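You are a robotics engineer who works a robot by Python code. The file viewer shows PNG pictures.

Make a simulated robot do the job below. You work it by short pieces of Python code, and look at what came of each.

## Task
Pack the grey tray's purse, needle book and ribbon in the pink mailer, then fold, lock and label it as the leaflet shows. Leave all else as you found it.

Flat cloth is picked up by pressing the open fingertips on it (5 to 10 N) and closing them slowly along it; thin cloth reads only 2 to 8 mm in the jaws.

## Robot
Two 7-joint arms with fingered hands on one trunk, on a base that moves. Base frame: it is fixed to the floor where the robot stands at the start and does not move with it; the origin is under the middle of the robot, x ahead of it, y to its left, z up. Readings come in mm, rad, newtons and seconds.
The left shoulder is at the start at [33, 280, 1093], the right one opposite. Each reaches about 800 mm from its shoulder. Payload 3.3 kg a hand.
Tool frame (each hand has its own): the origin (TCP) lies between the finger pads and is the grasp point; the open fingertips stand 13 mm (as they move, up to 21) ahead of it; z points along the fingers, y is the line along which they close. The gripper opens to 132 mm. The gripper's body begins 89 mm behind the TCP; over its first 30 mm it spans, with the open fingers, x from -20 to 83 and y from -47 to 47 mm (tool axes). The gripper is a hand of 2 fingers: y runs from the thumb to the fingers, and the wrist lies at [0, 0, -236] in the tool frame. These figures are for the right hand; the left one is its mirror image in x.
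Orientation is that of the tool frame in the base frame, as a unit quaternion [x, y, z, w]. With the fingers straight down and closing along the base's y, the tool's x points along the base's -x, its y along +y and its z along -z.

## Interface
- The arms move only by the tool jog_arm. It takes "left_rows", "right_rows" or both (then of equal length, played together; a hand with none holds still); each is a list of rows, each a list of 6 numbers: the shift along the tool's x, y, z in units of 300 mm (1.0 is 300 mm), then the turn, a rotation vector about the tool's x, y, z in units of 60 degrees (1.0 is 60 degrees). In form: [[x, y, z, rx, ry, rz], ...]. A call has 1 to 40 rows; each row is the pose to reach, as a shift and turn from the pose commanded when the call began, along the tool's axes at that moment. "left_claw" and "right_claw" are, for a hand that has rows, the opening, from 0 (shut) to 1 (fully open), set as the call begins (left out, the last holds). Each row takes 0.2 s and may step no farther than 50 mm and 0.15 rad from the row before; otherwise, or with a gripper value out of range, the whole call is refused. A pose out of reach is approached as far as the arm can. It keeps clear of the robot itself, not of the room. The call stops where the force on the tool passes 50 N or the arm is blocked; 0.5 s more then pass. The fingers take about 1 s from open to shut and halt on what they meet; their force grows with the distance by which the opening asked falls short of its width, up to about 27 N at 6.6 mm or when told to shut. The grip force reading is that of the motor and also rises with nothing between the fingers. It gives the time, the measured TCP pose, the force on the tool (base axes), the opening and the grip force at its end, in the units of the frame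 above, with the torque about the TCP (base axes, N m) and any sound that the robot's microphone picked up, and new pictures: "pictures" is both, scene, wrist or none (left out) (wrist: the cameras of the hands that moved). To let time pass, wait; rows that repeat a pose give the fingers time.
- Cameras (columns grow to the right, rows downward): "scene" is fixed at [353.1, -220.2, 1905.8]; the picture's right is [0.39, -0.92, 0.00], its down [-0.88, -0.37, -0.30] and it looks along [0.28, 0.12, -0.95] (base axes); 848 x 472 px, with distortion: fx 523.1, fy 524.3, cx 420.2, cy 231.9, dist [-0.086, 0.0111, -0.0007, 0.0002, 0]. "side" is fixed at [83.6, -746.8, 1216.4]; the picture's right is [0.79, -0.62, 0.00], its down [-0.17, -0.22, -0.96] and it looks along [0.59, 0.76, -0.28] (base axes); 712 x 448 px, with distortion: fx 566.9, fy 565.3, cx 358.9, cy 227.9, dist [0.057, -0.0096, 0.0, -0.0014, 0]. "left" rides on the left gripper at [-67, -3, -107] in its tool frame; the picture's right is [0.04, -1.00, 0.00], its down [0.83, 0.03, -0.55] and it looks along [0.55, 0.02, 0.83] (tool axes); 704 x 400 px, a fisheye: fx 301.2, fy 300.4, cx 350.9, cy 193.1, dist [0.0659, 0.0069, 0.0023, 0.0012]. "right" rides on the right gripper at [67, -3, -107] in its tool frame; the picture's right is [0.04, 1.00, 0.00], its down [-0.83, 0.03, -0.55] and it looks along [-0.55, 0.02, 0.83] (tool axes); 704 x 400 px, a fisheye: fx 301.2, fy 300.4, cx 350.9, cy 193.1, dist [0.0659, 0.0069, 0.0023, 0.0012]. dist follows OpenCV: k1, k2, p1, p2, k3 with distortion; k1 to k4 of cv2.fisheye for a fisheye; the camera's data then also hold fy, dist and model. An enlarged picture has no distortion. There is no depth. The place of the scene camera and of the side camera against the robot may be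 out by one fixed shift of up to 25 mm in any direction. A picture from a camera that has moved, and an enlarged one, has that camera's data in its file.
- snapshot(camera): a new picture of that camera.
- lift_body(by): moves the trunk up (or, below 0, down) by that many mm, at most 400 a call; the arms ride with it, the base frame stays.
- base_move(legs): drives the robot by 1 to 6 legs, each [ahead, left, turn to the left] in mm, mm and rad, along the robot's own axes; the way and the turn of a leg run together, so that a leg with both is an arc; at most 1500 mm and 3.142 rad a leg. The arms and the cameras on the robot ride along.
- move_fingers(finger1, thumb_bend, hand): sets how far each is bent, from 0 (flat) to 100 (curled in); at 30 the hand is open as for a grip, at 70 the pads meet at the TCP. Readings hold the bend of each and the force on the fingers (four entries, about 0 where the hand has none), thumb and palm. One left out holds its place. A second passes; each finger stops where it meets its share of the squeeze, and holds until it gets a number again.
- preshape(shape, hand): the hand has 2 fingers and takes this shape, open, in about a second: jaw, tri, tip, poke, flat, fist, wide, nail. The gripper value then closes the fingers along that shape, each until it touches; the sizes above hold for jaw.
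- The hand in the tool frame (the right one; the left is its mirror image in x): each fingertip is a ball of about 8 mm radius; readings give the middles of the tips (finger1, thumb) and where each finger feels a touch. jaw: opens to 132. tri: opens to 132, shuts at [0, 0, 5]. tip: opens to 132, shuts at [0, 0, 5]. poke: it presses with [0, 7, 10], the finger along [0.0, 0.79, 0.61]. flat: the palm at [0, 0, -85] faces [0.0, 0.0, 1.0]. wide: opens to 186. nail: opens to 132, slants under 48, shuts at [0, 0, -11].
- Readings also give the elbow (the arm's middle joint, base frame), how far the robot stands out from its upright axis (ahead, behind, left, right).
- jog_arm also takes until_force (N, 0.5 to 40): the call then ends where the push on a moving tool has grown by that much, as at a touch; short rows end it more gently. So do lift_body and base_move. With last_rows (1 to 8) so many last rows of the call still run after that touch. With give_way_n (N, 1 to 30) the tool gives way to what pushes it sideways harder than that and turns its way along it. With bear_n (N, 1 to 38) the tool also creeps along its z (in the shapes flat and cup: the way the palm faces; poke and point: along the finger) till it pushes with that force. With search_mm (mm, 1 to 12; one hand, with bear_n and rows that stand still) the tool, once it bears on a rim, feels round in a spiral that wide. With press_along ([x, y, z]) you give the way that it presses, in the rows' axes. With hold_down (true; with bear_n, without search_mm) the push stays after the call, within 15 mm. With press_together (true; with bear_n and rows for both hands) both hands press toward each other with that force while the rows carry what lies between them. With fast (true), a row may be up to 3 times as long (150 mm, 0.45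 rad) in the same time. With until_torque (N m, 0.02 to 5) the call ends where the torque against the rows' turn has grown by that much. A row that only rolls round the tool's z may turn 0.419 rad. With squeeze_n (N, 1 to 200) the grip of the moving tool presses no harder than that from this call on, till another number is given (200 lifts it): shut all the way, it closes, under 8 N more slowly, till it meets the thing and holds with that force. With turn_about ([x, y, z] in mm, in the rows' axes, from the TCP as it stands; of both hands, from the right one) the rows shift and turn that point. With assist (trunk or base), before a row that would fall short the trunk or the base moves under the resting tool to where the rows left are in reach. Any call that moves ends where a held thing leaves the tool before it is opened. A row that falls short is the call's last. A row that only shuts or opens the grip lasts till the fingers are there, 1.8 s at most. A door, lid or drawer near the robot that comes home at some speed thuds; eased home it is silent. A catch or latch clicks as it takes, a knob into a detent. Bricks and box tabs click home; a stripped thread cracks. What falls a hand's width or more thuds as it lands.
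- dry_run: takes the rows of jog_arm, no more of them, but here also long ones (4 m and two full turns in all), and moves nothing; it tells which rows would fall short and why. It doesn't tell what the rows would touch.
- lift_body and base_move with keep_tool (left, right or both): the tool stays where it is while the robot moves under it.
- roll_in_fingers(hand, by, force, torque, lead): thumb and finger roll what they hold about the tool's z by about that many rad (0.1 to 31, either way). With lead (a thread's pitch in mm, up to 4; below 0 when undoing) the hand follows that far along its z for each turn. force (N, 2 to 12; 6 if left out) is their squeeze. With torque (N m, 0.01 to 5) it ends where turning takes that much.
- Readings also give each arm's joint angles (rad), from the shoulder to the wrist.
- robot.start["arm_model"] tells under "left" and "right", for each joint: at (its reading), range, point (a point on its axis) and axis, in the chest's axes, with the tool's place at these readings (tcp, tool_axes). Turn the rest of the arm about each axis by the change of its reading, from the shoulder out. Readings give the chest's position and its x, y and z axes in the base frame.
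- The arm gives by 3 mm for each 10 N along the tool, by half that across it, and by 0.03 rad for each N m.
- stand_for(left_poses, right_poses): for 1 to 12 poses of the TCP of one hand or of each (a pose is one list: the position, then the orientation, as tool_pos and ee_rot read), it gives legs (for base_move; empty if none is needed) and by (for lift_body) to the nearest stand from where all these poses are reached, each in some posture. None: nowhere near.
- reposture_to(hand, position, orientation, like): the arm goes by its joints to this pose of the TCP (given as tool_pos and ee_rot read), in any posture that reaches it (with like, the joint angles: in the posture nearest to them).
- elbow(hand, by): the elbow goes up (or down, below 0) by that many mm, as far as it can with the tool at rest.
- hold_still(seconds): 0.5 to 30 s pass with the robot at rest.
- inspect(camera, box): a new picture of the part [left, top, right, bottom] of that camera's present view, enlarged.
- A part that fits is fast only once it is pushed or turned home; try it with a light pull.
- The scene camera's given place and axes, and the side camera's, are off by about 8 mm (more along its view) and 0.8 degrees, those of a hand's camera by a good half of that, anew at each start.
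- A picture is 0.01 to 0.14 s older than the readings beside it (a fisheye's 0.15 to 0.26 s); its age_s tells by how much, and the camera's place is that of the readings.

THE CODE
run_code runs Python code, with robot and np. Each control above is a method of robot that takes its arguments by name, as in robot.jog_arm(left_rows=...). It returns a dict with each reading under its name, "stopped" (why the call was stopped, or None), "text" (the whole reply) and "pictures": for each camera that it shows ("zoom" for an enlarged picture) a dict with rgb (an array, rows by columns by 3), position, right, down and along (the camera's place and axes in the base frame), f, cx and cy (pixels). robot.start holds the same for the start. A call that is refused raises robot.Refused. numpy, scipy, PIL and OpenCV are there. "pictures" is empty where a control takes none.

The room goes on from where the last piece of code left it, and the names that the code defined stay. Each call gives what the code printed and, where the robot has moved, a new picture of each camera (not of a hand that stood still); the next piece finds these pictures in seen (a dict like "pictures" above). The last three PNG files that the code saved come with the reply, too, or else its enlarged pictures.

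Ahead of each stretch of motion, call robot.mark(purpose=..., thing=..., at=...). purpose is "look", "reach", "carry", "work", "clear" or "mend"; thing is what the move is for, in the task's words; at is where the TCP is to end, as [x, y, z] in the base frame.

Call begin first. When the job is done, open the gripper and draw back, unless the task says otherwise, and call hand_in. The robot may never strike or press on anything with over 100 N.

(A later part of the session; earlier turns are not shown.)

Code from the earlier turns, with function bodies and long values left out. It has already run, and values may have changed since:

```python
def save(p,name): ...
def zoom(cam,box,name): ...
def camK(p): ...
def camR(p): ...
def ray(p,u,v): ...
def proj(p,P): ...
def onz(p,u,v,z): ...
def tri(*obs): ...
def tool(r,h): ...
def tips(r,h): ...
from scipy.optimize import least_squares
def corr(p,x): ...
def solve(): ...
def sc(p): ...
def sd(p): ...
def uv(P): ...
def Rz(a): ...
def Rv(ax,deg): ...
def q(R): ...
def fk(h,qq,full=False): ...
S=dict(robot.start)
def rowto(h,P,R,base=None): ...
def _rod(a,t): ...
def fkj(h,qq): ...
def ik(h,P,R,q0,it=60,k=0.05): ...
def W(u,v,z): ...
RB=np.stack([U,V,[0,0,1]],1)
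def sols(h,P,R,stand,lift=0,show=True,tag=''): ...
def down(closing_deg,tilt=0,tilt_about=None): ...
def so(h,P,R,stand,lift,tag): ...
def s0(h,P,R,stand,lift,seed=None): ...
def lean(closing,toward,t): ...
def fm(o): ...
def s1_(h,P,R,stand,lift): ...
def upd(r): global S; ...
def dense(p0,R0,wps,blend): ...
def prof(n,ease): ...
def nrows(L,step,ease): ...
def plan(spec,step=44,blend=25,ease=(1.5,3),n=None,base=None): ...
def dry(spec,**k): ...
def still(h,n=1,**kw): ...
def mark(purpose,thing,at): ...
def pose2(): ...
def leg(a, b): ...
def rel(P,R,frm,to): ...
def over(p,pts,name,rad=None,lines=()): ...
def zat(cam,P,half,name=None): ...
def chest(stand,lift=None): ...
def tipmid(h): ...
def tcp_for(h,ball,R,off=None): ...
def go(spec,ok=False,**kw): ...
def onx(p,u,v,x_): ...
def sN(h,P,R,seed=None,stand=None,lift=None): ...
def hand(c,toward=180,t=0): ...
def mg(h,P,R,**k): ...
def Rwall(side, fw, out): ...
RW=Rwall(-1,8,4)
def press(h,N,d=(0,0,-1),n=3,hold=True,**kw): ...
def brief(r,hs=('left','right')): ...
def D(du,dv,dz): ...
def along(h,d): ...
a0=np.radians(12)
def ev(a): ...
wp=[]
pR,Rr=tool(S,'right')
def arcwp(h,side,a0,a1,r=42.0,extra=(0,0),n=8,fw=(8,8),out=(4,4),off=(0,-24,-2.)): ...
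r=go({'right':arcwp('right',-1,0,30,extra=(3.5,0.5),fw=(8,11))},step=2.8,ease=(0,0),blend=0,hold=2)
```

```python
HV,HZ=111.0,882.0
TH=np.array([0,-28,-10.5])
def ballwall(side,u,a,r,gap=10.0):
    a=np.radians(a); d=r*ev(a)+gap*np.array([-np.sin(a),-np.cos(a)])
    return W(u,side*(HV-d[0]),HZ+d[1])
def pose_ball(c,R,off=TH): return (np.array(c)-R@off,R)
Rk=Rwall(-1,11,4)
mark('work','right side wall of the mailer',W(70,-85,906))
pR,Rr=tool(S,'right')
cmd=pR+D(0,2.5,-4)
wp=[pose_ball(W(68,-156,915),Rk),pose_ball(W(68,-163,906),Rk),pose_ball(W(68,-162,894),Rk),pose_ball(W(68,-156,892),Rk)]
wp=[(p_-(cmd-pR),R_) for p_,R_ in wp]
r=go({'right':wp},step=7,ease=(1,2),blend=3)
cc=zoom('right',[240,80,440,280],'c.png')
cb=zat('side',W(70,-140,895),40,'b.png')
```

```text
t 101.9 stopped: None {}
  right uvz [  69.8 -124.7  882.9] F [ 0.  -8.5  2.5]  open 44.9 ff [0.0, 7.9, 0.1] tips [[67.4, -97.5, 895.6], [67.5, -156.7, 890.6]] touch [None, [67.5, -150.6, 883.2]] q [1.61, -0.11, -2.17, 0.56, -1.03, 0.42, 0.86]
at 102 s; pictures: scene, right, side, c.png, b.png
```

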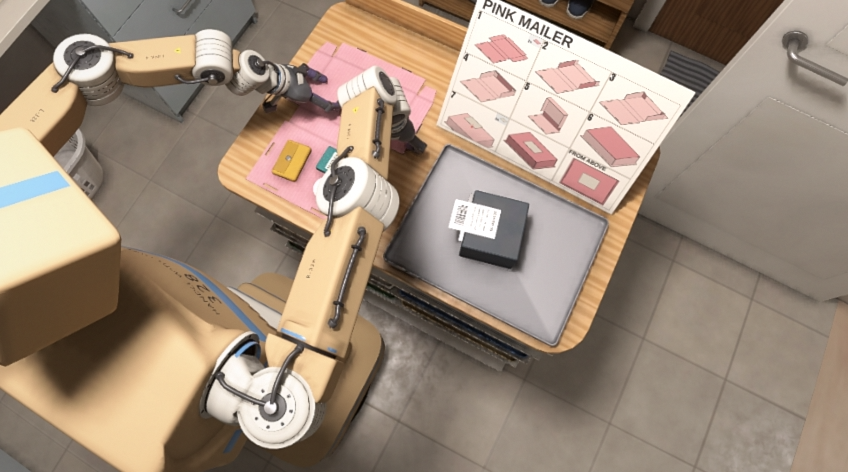

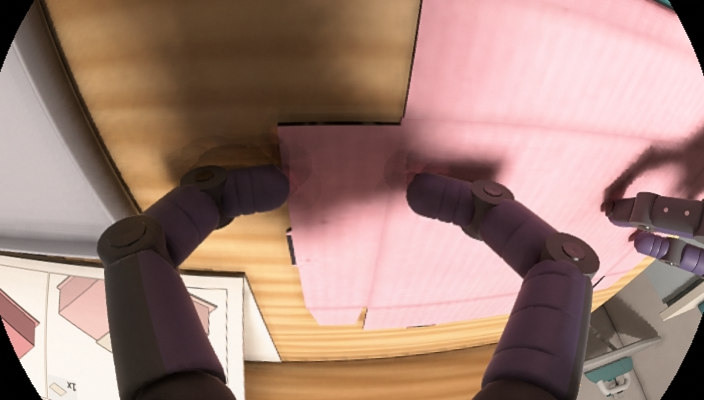

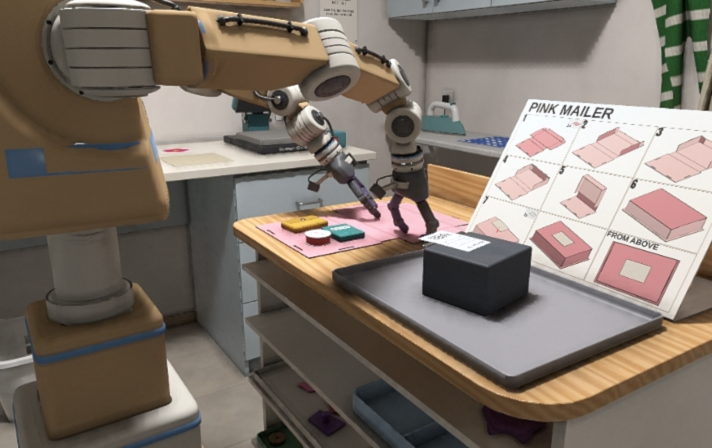

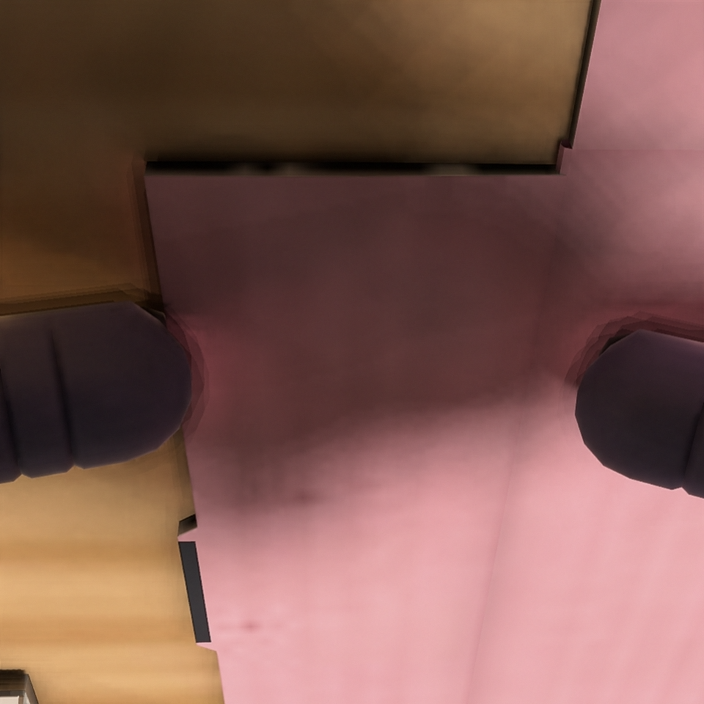

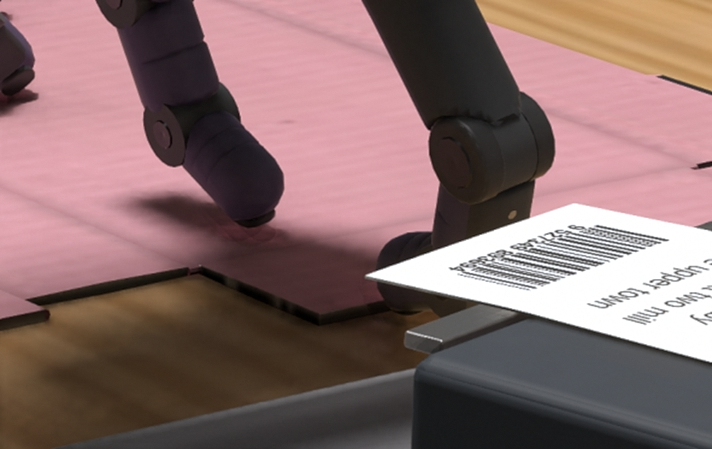

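```python
def cmdpos(h):
    "commanded TCP position, from the fingertips that a dry run of a still row reports"
    R=tool(S,h)[1]; acc=[]
    for k in range(4):
        d=np.array([k*.25,((k*3)%4)*.25,((k+2)%4)*.25])
        r=robot.dry_run(**{h+'_rows':[[float(a) for a in R.T@d/300]+[0,0,0]]})
        t=np.array(r[h+' fingertips at the last pose, as now bent (base frame)'],float)
        acc.append(t.mean(0)-d-R@tipmid(h))
    return np.mean(acc,0)
print('cmd',uv(cmdpos('right')),'meas',uv(tool(S,'right')[0]))
pR,Rr=tool(S,'right')
path=[(10,(2.8,8.0)),(20,(5.7,16.1)),(30,(8.0,21.0)),(40,(10.6,25.1)),(48,(13.3,27.8)),(54,(15.7,29.4))]
mark('mend','right side wall of the mailer',pR+D(0,16,29))
r=go({'right':[(pR+D(0,*d),Rr) for a,d in path]},step=3.5,ease=(1,1),blend=0,hold=2)
print('cmd',uv(cmdpos('right')))
cc=zoom('right',[240,80,440,280],'c.png')
```

```text
cmd [  70.6 -120.4  881.8] meas [  69.8 -124.7  882.9]
t 105.0 stopped: None {}
  right uvz [  69.6 -109.8  915.5] F [ 0.6 -8.5  8.7] mean [1.86, -8.39, 9.85] open 44.9 ff [0.0, 11.8, 0.0] tips [[67.1, -82.6, 928.3], [67.5, -141.8, 923.1]] touch [None, [64.2, -135.6, 913.2]] q [1.67, -0.14, -2.16, 0.56, -1.09, 0.45, 0.87]
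cmd [  70.6 -105.6  910.8]
at 105 s; pictures: scene, right, side, c.png
```

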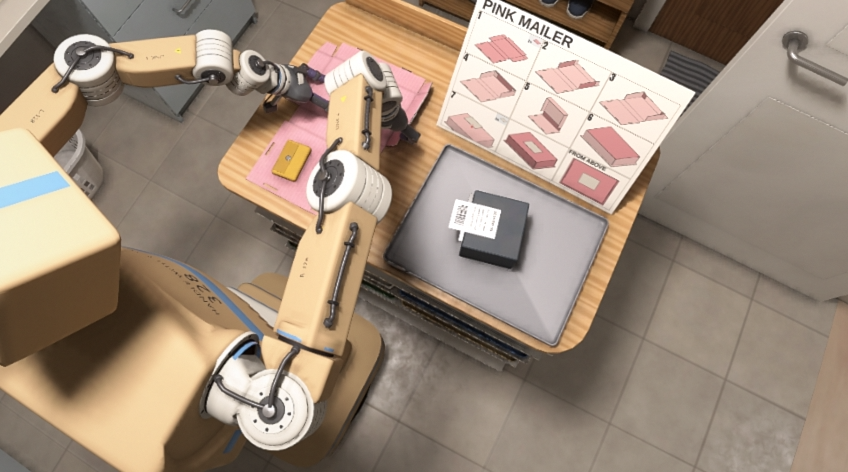

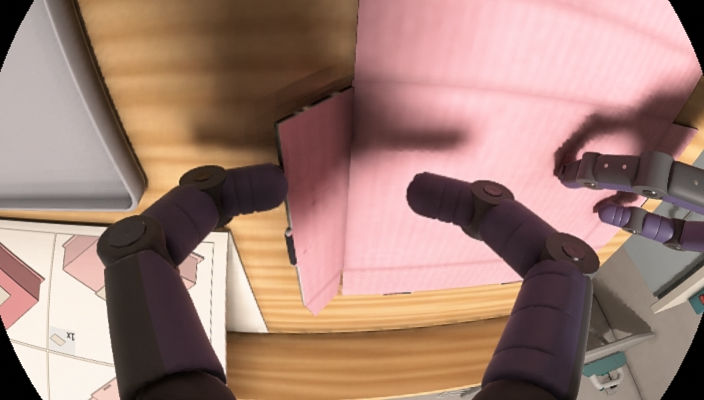

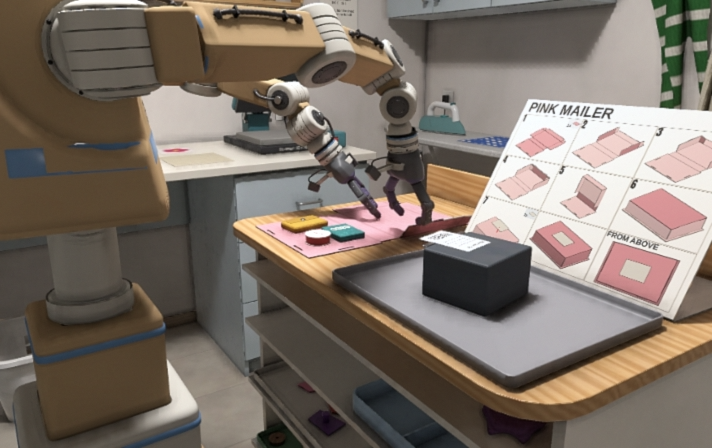

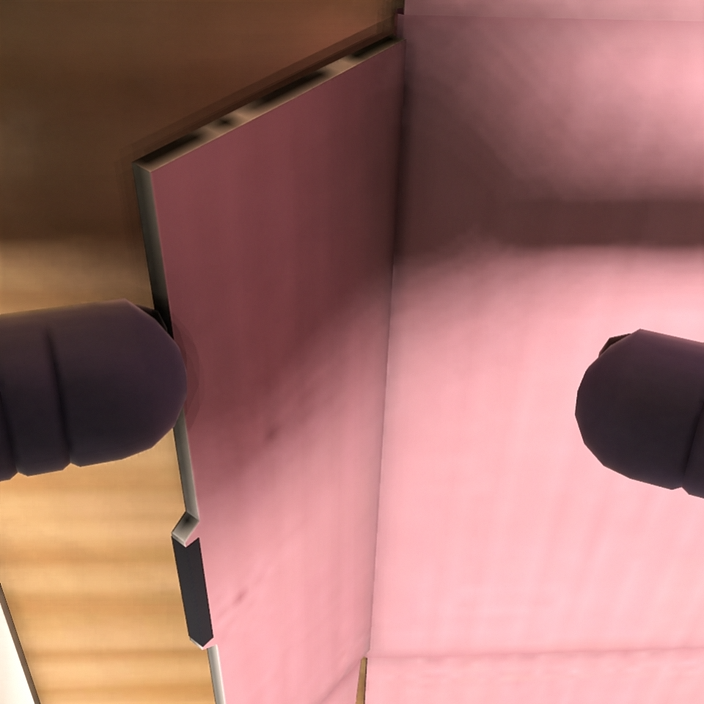

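```python
def goa(spec,**kw):
    "absolute targets, from the commanded pose"
    sp={}
    for h,w in spec.items():
        e=cmdpos(h)-tool(S,h)[0]
        sp[h]=[(np.array(p_)-e,R_) for p_,R_ in w]
    return go(sp,**kw)
Rk=Rwall(-1,11,4)
r=goa({'right':[(W(70,-117,922),Rk),(W(70,-130,922),Rk),(W(70,-138,914),Rk)]},step=10,ease=(1,2),blend=4)
cc=zoom('right',[240,80,440,280],'c.png')
cb=zat('side',W(110,-135,900),50,'b.png')
```

```text
t 107.8 stopped: None {}
  right uvz [  70.  -137.7  914.9] F [-0.2  0.9  0.5]  open 38.1 ff [0.0, 0.0, 0.0] tips [[67.7, -110.6, 927.9], [67.7, -167.0, 923.2]]  q [1.69, -0.02, -2.08, 0.69, -1.1, 0.37, 0.85]
at 108 s; pictures: scene, right, left, side, c.png, b.png
```

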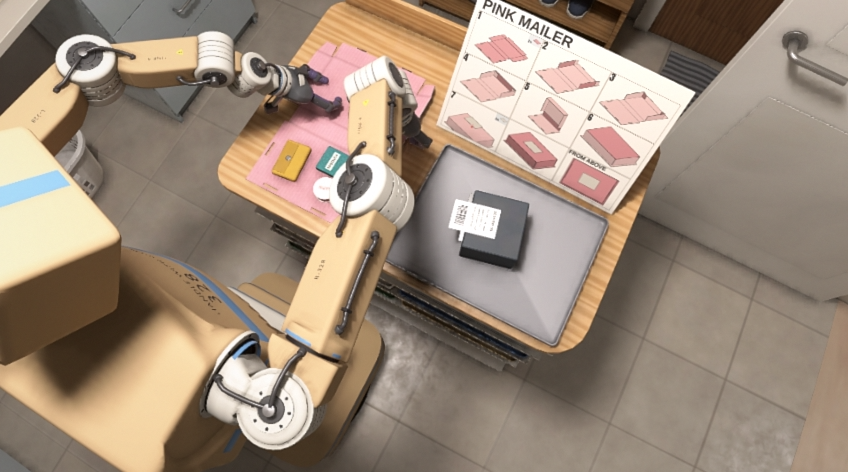

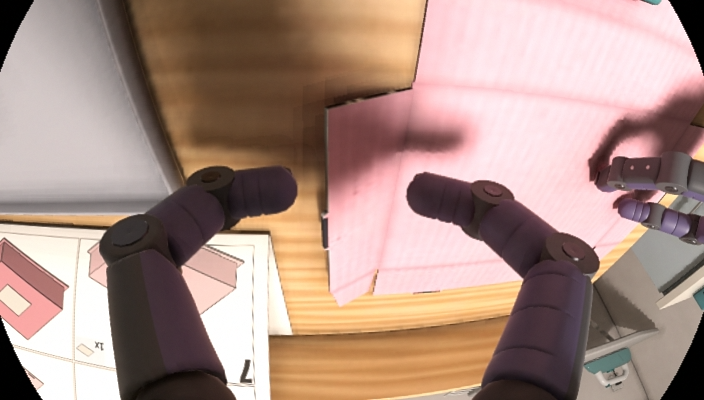

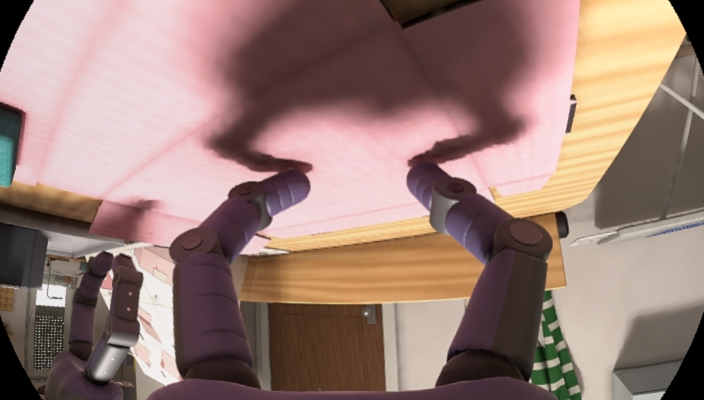

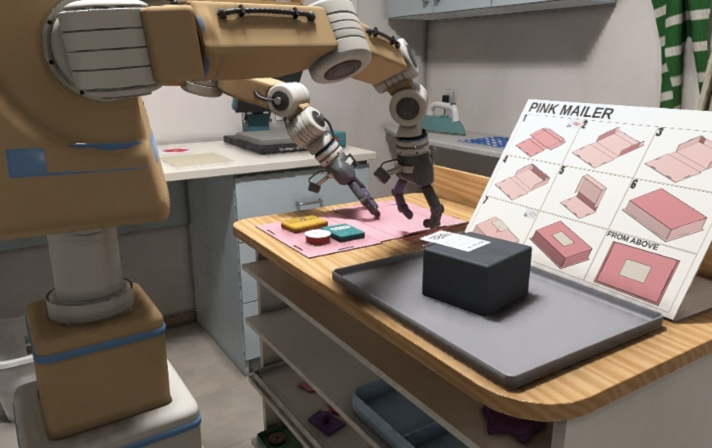

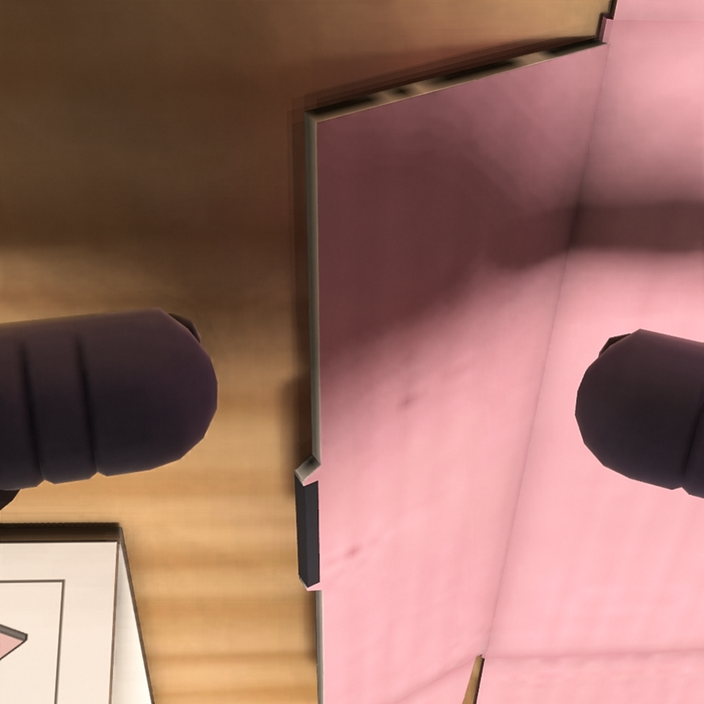

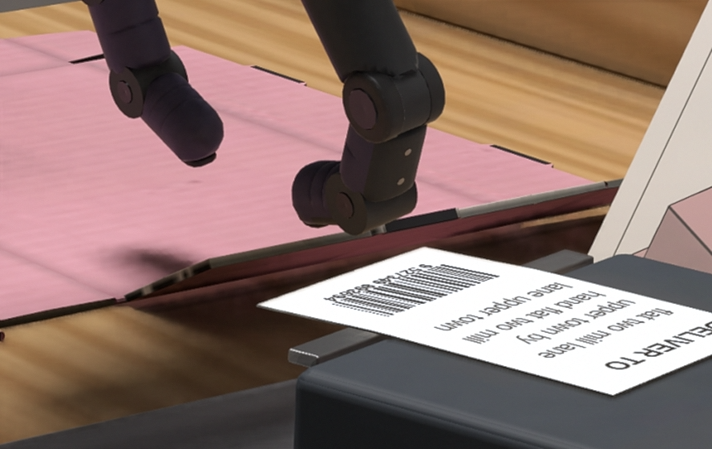

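```python
G=dict(t=3.0,hz=0.0,uh2=45.0,uhf=195.5,vw=111.3,uear=193.0)
BX=dict(du=0.,dv=0.,dpsi=0.,h1=0.,h2=0.,wR=0.,wL=0.,eR=0.,eL=0.,fw=0.,z=881.6)
def _T(ax,pt,deg):
    R=Rv(ax,deg); pt=np.array(pt,float); M=np.eye(4);M[:3,:3]=R;M[:3,3]=pt-R@pt; return M
def frames(B):
    M=np.eye(4); M[:3,:3]=RB@Rz(np.radians(B['dpsi'])); M[:3,3]=W(B['du'],B['dv'],B['z']); hz=G['hz']
    F={'base':M}; F['spine']=M@_T([0,-1,0],[0,0,hz],B['h1']); F['lid']=F['spine']@_T([0,-1,0],[G['uh2'],0,hz],B['h2'])
    F['front']=F['lid']@_T([0,-1,0],[G['uhf'],0,hz],B['fw'])
    F['wR']=F['lid']@_T([-1,0,0],[0,-G['vw'],hz],B['wR']); F['wL']=F['lid']@_T([1,0,0],[0,G['vw'],hz],B['wL'])
    F['eR']=F['wR']@_T([0,-1,0],[G['uear'],0,hz],B['eR']); F['eL']=F['wL']@_T([0,-1,0],[G['uear'],0,hz],B['eL'])
    return F
def bp(panel,u,v,n=1.5,B=None): return (frames(B or BX)[panel]@np.array([u,v,n,1.]))[:3]
OUT={'base':[(0,119.7),(-160.6,119.7),(-160.6,-119.7),(0,-119.7),(0,119.7)],'spine':[(0,110.5),(45,110.5),(45,-110.5),(0,-110.5)],
 'lid':[(45,111.3),(195.5,111.3),(195.5,-111.3),(45,-111.3)],
 'front':[(195.5,110.7),(239,110.7),(239,76),(242.3,73.3),(242.3,47.3),(239,44.5),(239,-44.5),(242.3,-47.3),(242.3,-73.3),(239,-76),(239,-110.7),(195.5,-110.7)]}
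for sname,sg in(('L',1),('R',-1)):
    OUT['w'+sname]=[(u_,sg*v_) for u_,v_ in[(47.5,111.3),(47.5,153.8),(104,153.8),(106.5,157.3),(133.5,157.3),(136,153.8),(193,153.8),(193,111.3)]]
    OUT['e'+sname]=[(u_,sg*v_) for u_,v_ in[(193,153.8),(224.4,146),(224.4,117.7),(193,113.3)]]
SL=[[(-59,s_*113),(-59,s_*109.1),(-93.9,s_*109.1),(-93.9,s_*113),(-59,s_*113)] for s_ in(1,-1)]+[[(-150.2,s_*78),(-150.2,s_*42.9),(-154.1,s_*42.9),(-154.1,s_*78),(-150.2,s_*78)] for s_ in(1,-1)]
def wire(B=None,n=1.5):
    F=frames(B or BX); L=[[(F[k]@np.array([u_,v_,n,1.]))[:3] for u_,v_ in o] for k,o in OUT.items()]
    return L+[[(F['base']@np.array([u_,v_,1.5,1.]))[:3] for u_,v_ in o] for o in SL]
def show(p,name,B=None,n=1.5,pts=()): over(p,pts,name,8,wire(B,n))
def fit(obs,keys,prior={}):
    def res(x):
        B=dict(BX);B.update(zip(keys,x)); F=frames(B); r=[]
        for p,(a,b),(pn,u_,v_,n_) in obs:
            P=(F[pn]@np.array([u_,v_,n_,1.]))[:3]; r+=list((proj(p,P)[0]-[a,b])*((P-p['position'])@p['along'])/p['f'])
        return np.array(r+[(B[k]-m_)/s_ for k,(m_,s_) in prior.items()])
    s_=least_squares(res,[BX[k] for k in keys]); BX.update(zip(keys,map(float,s_.x)))
    print({k:round(BX[k],1) for k in keys},'res mm',np.round(s_.fun,1).tolist())
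BX['wR']=35; BX['z']=880.8
ca=zat('scene',W(20,0,885),135); show(ca,'a.png')
cb=zat('side',W(40,-20,890),115); show(cb,'b.png')
show(cc,'c.png')
print(S['left_opening'],S['left_finger forces'],S['left_contact_force'],[uv(t) for t in tips(S,'left')])
```

```text
48.9 [7.7, 0.0, 0.0, 0.0, 15.6, 0.0] [-0.5, 3.0, 23.9] [array([ 93. ,  37.5, 893.7]), array([122.5,  89.5, 893.5])]
at 108 s; pictures: a.png, b.png, c.png
```

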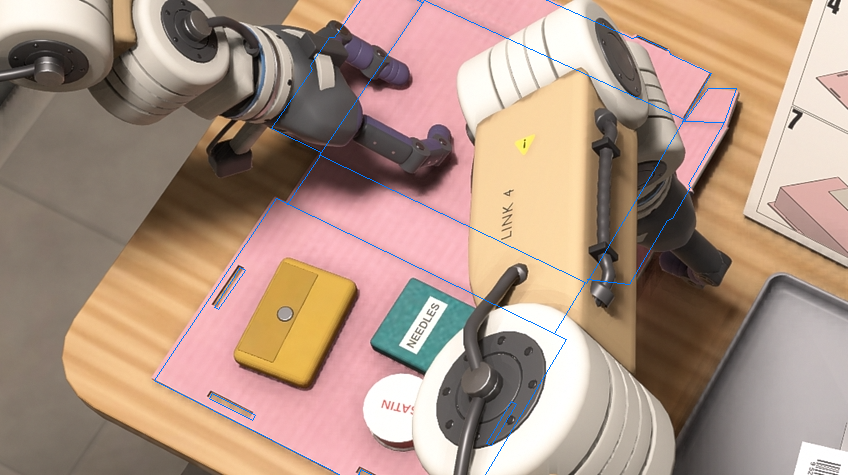

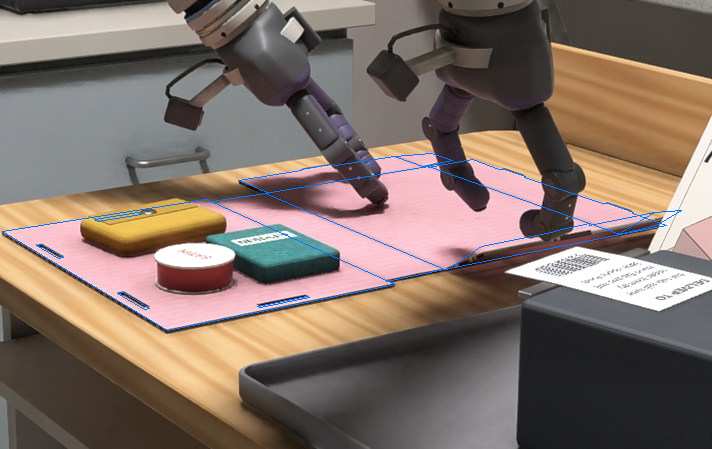

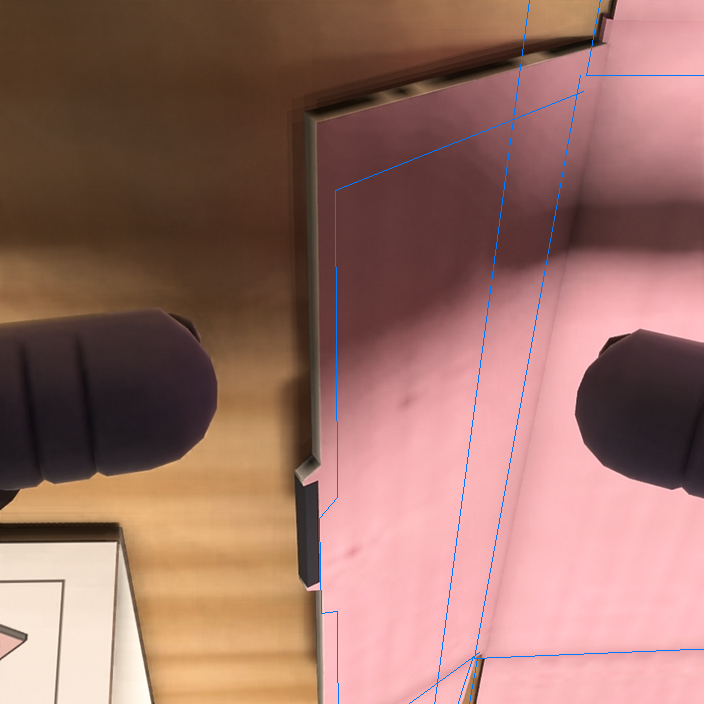

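```python
mark('work','right side wall of the mailer',W(70,-78,908))
wp=[pose_ball(W(68,-166,902),Rk),pose_ball(W(68,-163,891),Rk),pose_ball(W(68,-152,890.3),Rk)]
for a in range(38,116,7):
    f=(a-38)/77; wp.append(pose_ball(ballwall(-1,68,a,30+3*f),Rwall(-1,11+4*f,4)))
r=go({'right':wp},step=7,ease=(1,3),blend=2,hold=3)
brief(r,['left'])
cc=zoom('right',[240,80,440,280],'c.png')
cb=zat('side',W(110,-115,900),50,'b.png')
```

```text
t 112.0 stopped: None {}
  right uvz [ 71.  -77.2 907.2] F [ 0.1 -3.8 -0.7] mean [0.16, -3.94, -0.3] open 39.1 ff [0.1, 3.3, 0.1] tips [[67.8, -50.1, 919.9], [68.0, -105.8, 917.0]] touch [None, [64.9, -99.0, 908.2]] q [1.65, -0.16, -2.05, 0.61, -1.08, 0.27, 0.92]
t 112.0 stopped: None {}
  left uvz [103.4  61.2 896.7] F [-0.1  1.1 22.6] mean [0.65, 1.06, 22.28] open 50.1 ff [7.2, 15.2, 0.0] tips [[92.1, 36.1, 893.5], [121.7, 89.1, 895.0]] touch [[94.3, 36.4, 884.0], [125.8, 91.1, 883.6]] q [1.48, 0.14, -1.8, 1.09, -0.68, -0.27, 0.35]
at 112 s; pictures: scene, right, side, c.png, b.png
```

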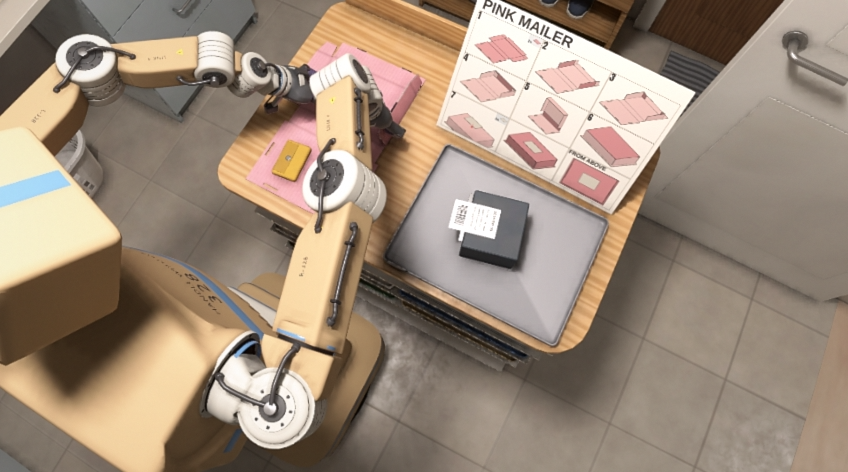

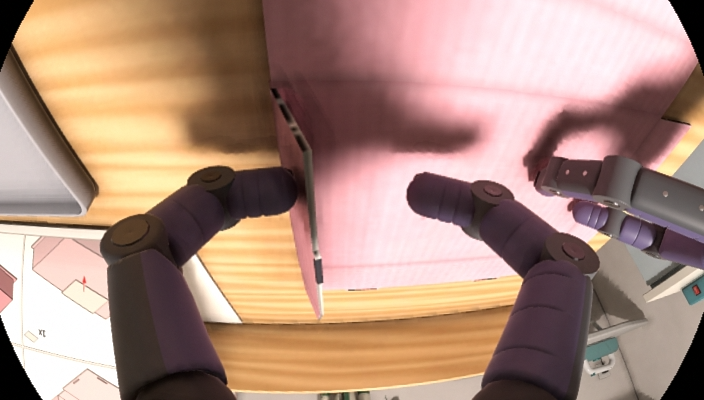

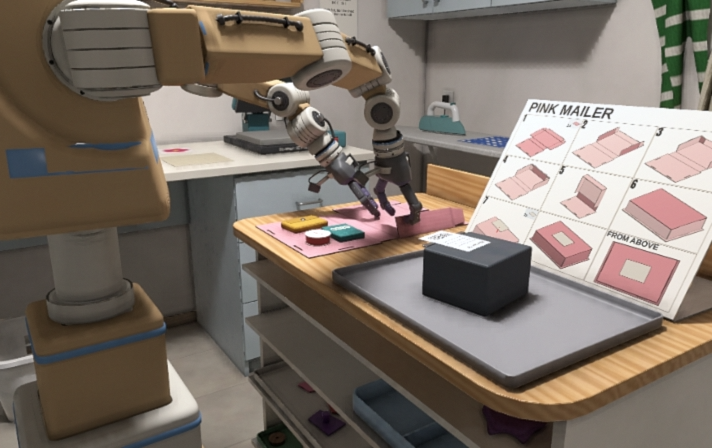

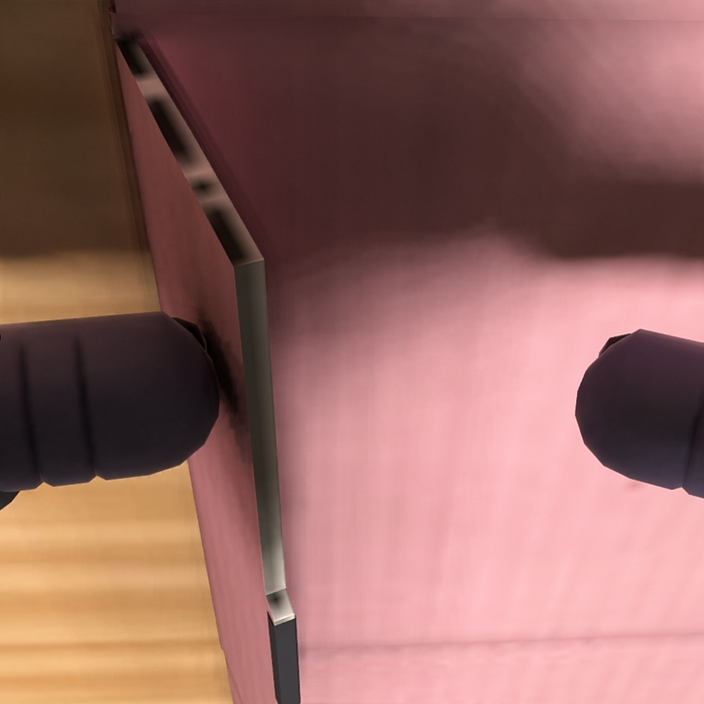

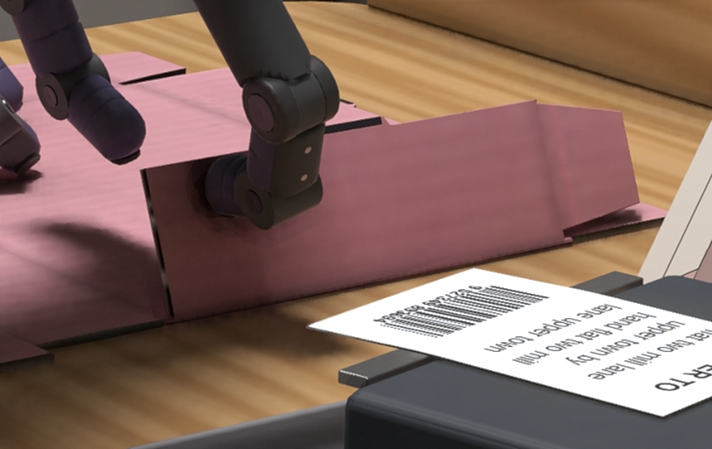

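```python
BX['wR']=112
fit([(cb,(148,170),('wR',47.5,-153.8,-1.5)),(cb,(536,101),('wR',193,-153.8,-1.5)),(cb,(175,321),('wR',47.5,-111.3,-1.5))],['wR'])
pR,Rr=tool(S,'right')
r=goa({'right':[(W(70,-90,908),Rr),(W(70,-104,908),Rr)]},step=8,ease=(1,2),blend=3)
cc=zoom('right',[240,60,440,260],'c.png')
cb=zat('side',W(110,-115,900),50,'b.png')
ca=zat('scene',W(190,-115,900),70,'a.png')
```

```text
{'wR': 113.4} res mm [-0.3, 1.8, 1.0, 1.8, 1.3, 1.1]
t 113.3 stopped: None {}
  right uvz [  69.2 -103.7  907.9] F [-0.7 -0.6  0.1]  open 38.8 ff [0.1, 0.5, 0.0] tips [[66.0, -76.6, 920.7], [66.7, -132.3, 916.4]] touch [None, [66.4, -125.4, 920.1]] q [1.66, -0.04, -1.99, 0.77, -1.09, 0.2, 0.92]
at 113 s; pictures: scene, right, side, c.png, b.png, a.png
```

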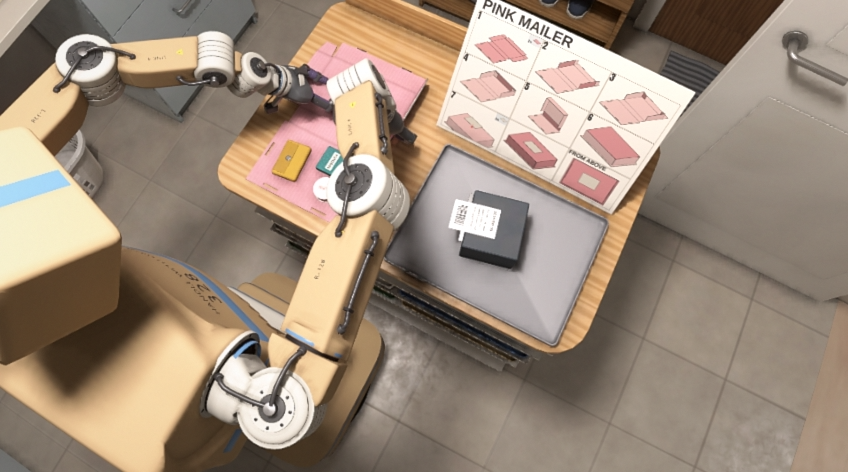

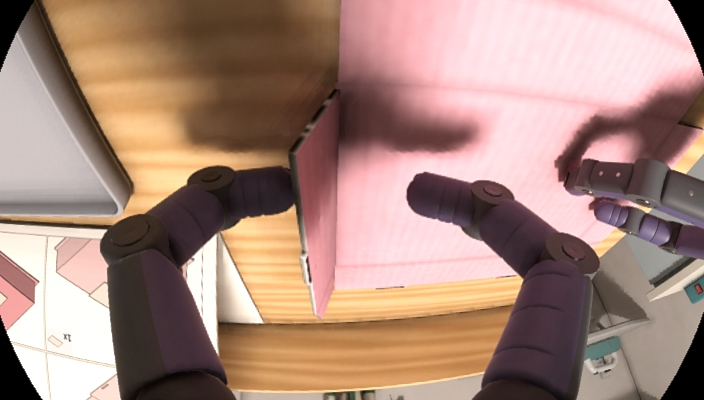

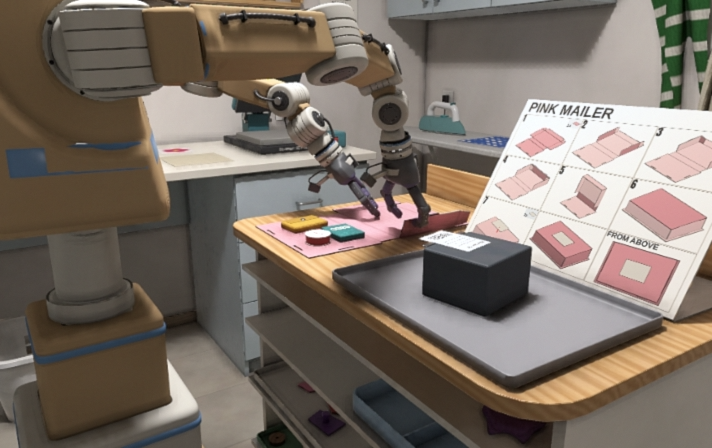

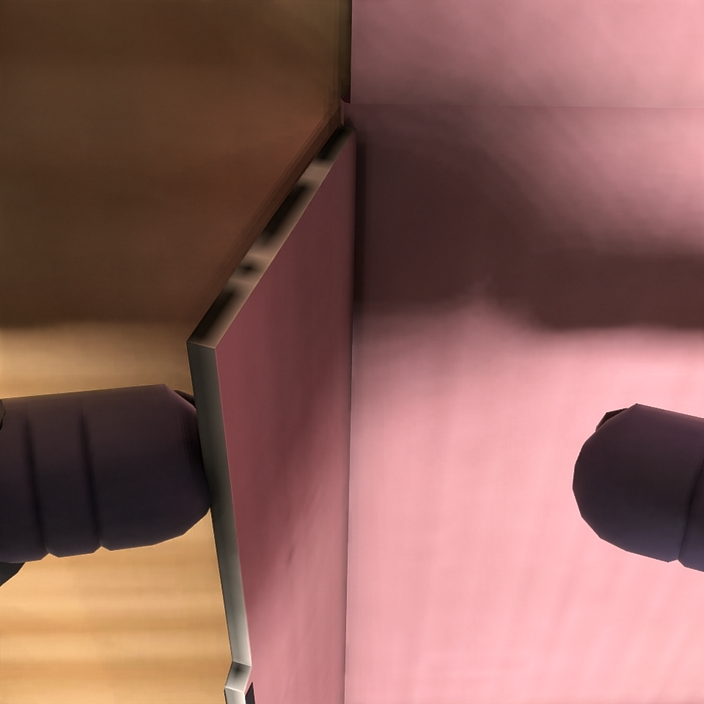

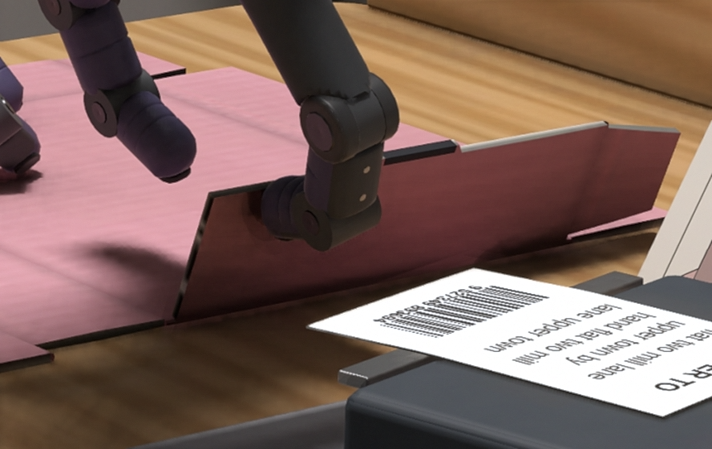

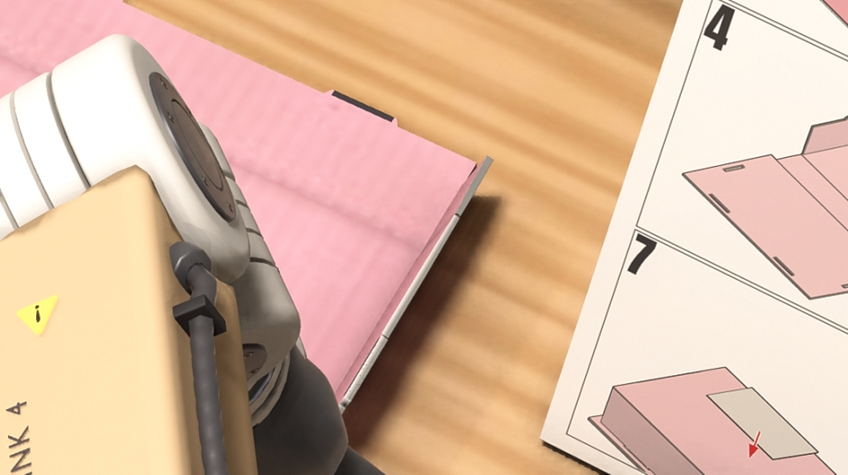

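```python
fit([(cb,(213,195),('wR',47.5,-153.8,-1.5)),(cb,(608,125),('wR',193,-153.8,-1.5)),(cb,(175,321),('wR',47.5,-111.3,-1.5))],['wR'])
def skel(h,P,R,shape,op):
    w=op/2+8
    if shape=='nail': F=[(w,-10.5),(w+26,-18),(min(68,56+w*0.43),-50),(24,-90)]
    else: F=[(w,5),(np.interp(w,[8,46,61,74],[17,48.5,56,61]),-22),(np.interp(w,[8,46,74],[33,53,53]),-51),(24,-90)]
    pts=[]
    for s_ in(1,-1):
        for (a,b),(r0,r1) in zip(zip(F[:-1],F[1:]),[(9,11),(11,13),(13,13)]):
            for f in np.linspace(0,1,7): pts.append((0,s_*(a[0]+f*(b[0]-a[0])),a[1]+f*(b[1]-a[1]),r0+f*(r1-r0)))
    sx=1 if h=='right' else -1
    pts+=[(0,22,-110,26),(0,-22,-110,26),(0,0,-135,36),(0,0,-165,42),(0,0,-200,46),(0,0,-236,60),(sx*40,0,-118,12),(sx*55,0,-114,12),(sx*70,-3,-112,19)]
    pts=np.array(pts,float); return np.array(P)+pts[:,:3]@R.T,pts[:,3]
def gap(a,b): 
    d=np.linalg.norm(a[0][:,None]-b[0][None],axis=2)-a[1][:,None]-b[1][None]; i,j=np.unravel_index(d.argmin(),d.shape); return round(float(d.min()),1),int(i),int(j)
Ls=skel('left',*tool(S,'left'),'jaw',50)
for u_ in (68,85):
  for a,o in((115,4),(135,10),(150,14),(160,16)):
    P_,R_=pose_ball(ballwall(-1,u_,a,33),Rwall(-1,15,o)); print(u_,a,o,uv(P_),gap(skel('right',P_,R_,'nail',39),Ls),fm(sN('right',P_,R_)))
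```

```text
{'wR': 73.3} res mm [-0.7, 0.8, -0.4, 0.3, 1.3, 2.1]
68 115 4 [ 70.7 -77.5 908. ] (29.8, 13, 13) 0.21(1.0)
68 135 10 [ 70.7 -65.4 907.3] (25.7, 11, 13) 0.30(1.0)
68 150 14 [ 70.7 -57.8 904.1] (21.7, 10, 13) 0.35(1.0)
68 160 16 [ 70.7 -53.7 900.7] (18.9, 10, 13) 0.38(1.0)
85 115 4 [ 87.7 -77.5 908. ] (33.8, 13, 13) 0.06(1.1)
85 135 10 [ 87.7 -65.4 907.3] (30.9, 11, 13) 0.19(1.1)
85 150 14 [ 87.7 -57.8 904.1] (27.5, 9, 11) 0.25(1.0)
85 160 16 [ 87.7 -53.7 900.7] (24.5, 8, 10) 0.27(1.0)
at 113 s; pictures: none, as the robot has not moved
```

```python
def wallpath(side,angs,u=68,r=33,fw=15):
    return [pose_ball(ballwall(side,u,a,r),Rwall(side,fw,np.interp(a,[110,150,170],[4,14,18]))) for a in angs]
mark('work','right side wall of the mailer',W(70,-63,906))
r=go({'right':wallpath(-1,np.linspace(80,140,9))},step=9,ease=(1,3),blend=0,hold=2)
cb=zat('side',W(110,-115,900),50,'a.png'); cb1=cb
r=go({'right':wallpath(-1,np.linspace(132,68,9))},step=10,ease=(1,2),blend=0,hold=1)
cc=zoom('right',[240,60,440,260],'c.png')
cb=zat('side',W(110,-115,900),50,'b.png')
```

```text
t 116.0 stopped: None {}
  right uvz [ 71.2 -64.3 907.7] F [-0.  -2.1  2. ] mean [0.03, -1.9, 1.2] open 39.4 ff [0.0, 2.8, 0.0] tips [[68.1, -38.8, 923.5], [68.2, -93.1, 913.9]] touch [None, [64.8, -85.2, 906.7]] q [1.62, -0.07, -1.93, 0.71, -1.03, 0.22, 0.92]
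t 118.2 stopped: None {}
  right uvz [  71.4 -103.   899.1] F [ 0.1  0.2 -0.2]  open 39.4 ff [0.1, 0.0, 0.1] tips [[68.0, -75.9, 911.8], [68.9, -131.9, 907.2]]  q [1.63, -0.05, -1.98, 0.74, -1.08, 0.17, 0.9]
at 118 s; pictures: scene, right, side, a.png, c.png, b.png
```

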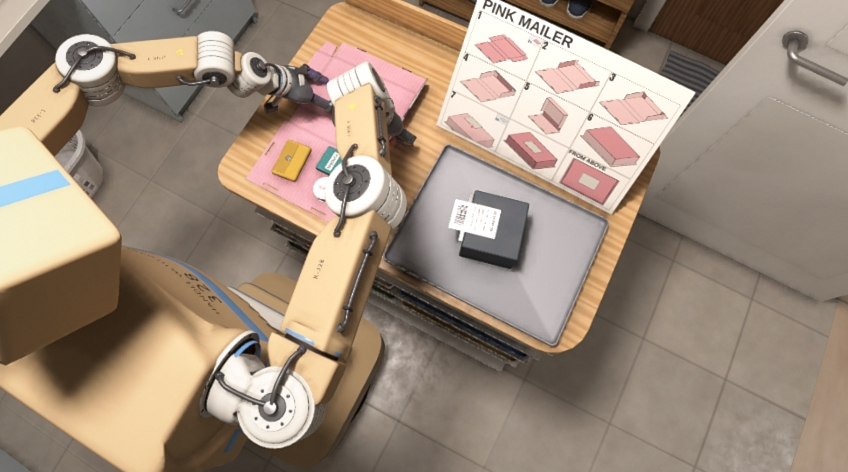

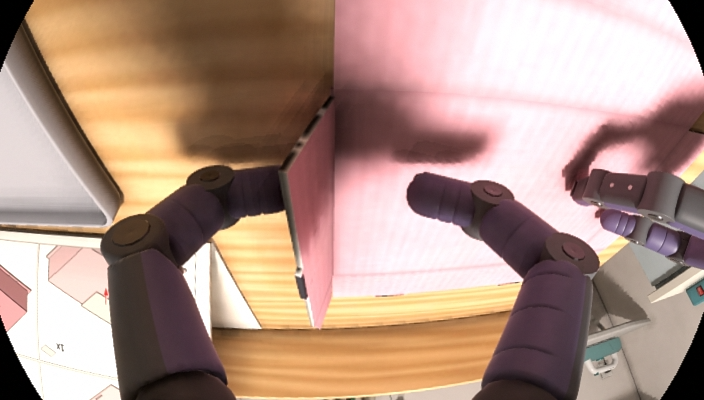

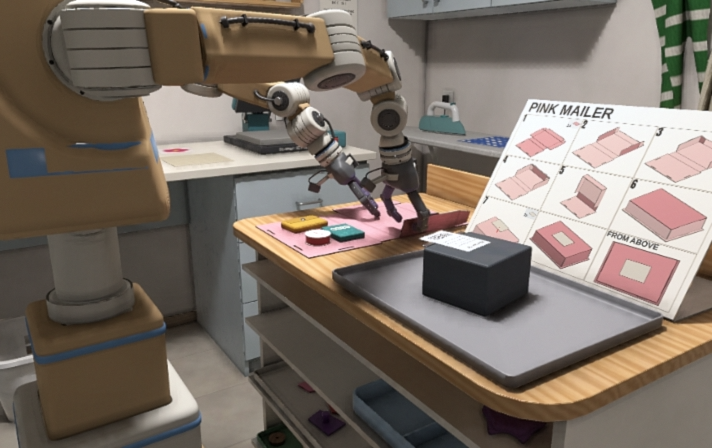

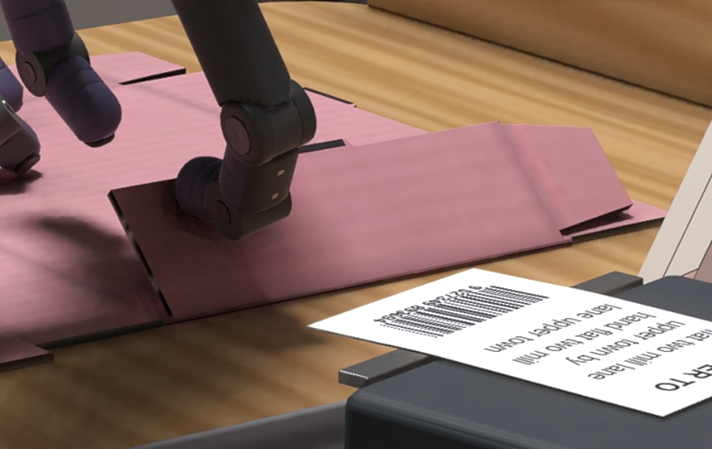

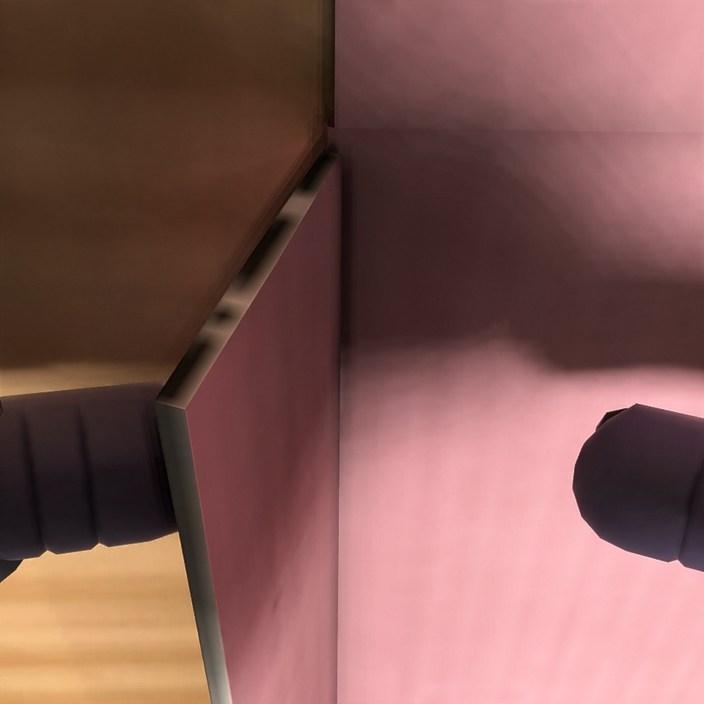

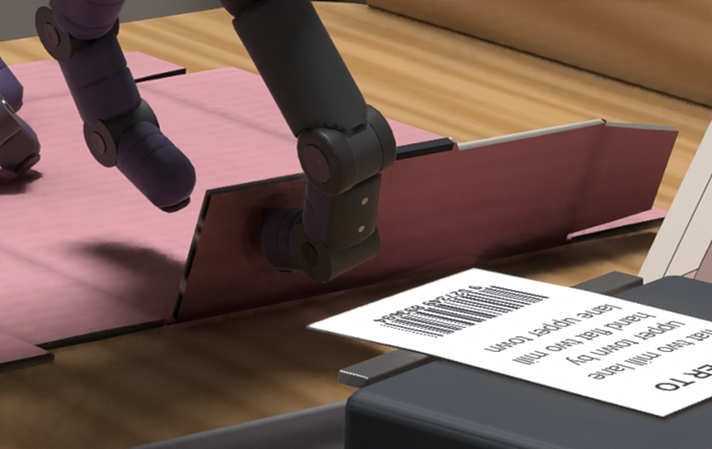

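```python
BX['wR']=135
fit([(cb1,(112,190),('wR',47.5,-153.8,-1.5)),(cb1,(499,122),('wR',193,-153.8,-1.5)),(cb1,(172,317),('wR',47.5,-111.3,-1.5))],['wR'])
BX['wR']=75
fit([(cb,(210,192),('wR',47.5,-153.8,-1.5)),(cb,(606,123),('wR',193,-153.8,-1.5)),(cb,(175,321),('wR',47.5,-111.3,-1.5))],['wR'])
ca=zat('scene',W(190,-115,900),70); show(ca,'a.png')
print(S['text'][-900:])
```

```text
{'wR': 136.4} res mm [1.2, 1.8, 2.1, 1.4, 2.0, 1.6]
{'wR': 75.0} res mm [-0.6, 1.0, -0.6, 0.3, 1.3, 2.0]
4]]
left_joint angles: [1.48, 0.143, -1.803, 1.094, -0.677, -0.265, 0.351]
left_elbow: [598.9, 473.8, 1193.1]
right_tool_pos: [821.9, 44.1, 899.1]
right_ee_rot: [0.044, 0.989, 0.032, 0.135]
right_contact_force: [0.1, 0.2, -0.2]
right_torque: [-0.02, -0.05, 0.03]
right_opening: 39.4
right_gripper_force: 0.0
right_shape: nail
right_bend: [62.0, 46.0]
right_finger forces: [0.1, 0.0, 0.0, 0.0, 0.0, 0.1]
right_fingertips: [[0.3, 28.0, -11.1], [-0.2, -28.2, -10.6]]
right_joint angles: [1.634, -0.052, -1.981, 0.738, -1.08, 0.173, 0.897]
right_elbow: [556.7, -61.2, 1231.3]
right joints allow a turn about the tool's z of: [4.538, -4.363]
trunk travel left (down, up): [-507.0, 254.0]
robot x, y, heading: [261.6, 201.3, -0.08]
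stands out: [636.0, 309.0, 366.0, 338.0]
chest position: [270.2, 202.2, 1228.3]
chest axes: [[0.9969, -0.0763, -0.0202], [0.0763, 0.9971, -0.0001], [0.0201, -0.0015, 0.9998]]
at 118 s; pictures: a.png
```

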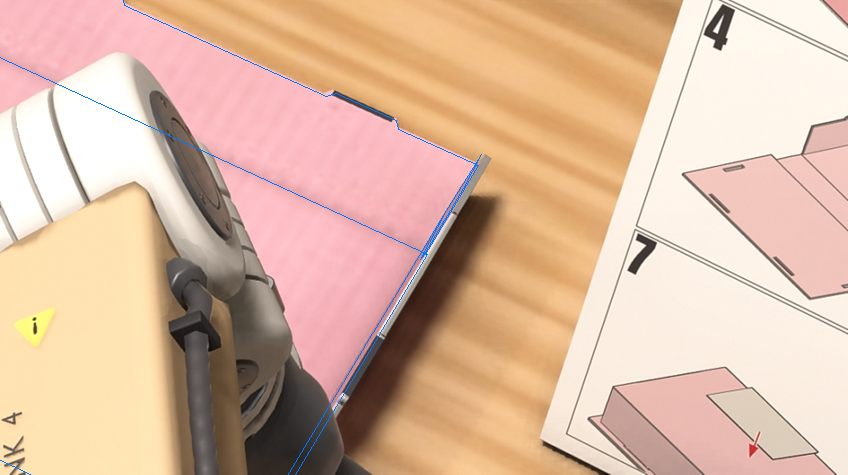

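```python
def ff(h): return [S[h+'_finger forces'][i] for i in(0,4)]
def tch(h,r=None):
    p,R=tool(S,h); t=(r or {}).get(h+'_touch')
    return None if not t else [None if a is None else uv(p+R@np.array(a)).round(1).tolist() for a in t]
r=go({'right':wallpath(-1,np.linspace(76,130,8))},step=9,ease=(1,2),blend=0)
for k in range(4):
    r=upd(robot.hold_still(seconds=1.0)); print(r['time_s'],ff('right'),np.round(np.array(r['right_mean force'])@RB,2).tolist() if 'right_mean force' in r else r['right_contact_force'],tch('right',r))
```

```text
t 120.2 stopped: None {}
  right uvz [ 71.2 -68.7 909.6] F [-0.4 -2.4  0.9]  open 40.0 ff [0.0, 2.3, 0.1] tips [[68.3, -42.6, 924.4], [67.7, -98.2, 916.0]] touch [None, [65.5, -91.6, 908.2]] q [1.65, -0.11, -2.01, 0.69, -1.03, 0.27, 0.96]
121.2 [0.1, 2.3] [-0.37, -2.68, 0.67] [None, [64.8, -90.3, 908.5]]
122.2 [0.0, 1.9] [-0.69, -1.72, 1.35] [None, [66.7, -87.8, 906.8]]
123.2 [0.0, 1.7] [0.09, -1.26, 1.55] [None, [67.1, -88.6, 906.8]]
124.2 [0.0, 2.2] [0.16, -1.19, 1.9] [None, [66.8, -88.7, 906.0]]
at 124 s; pictures: scene, right, side
```

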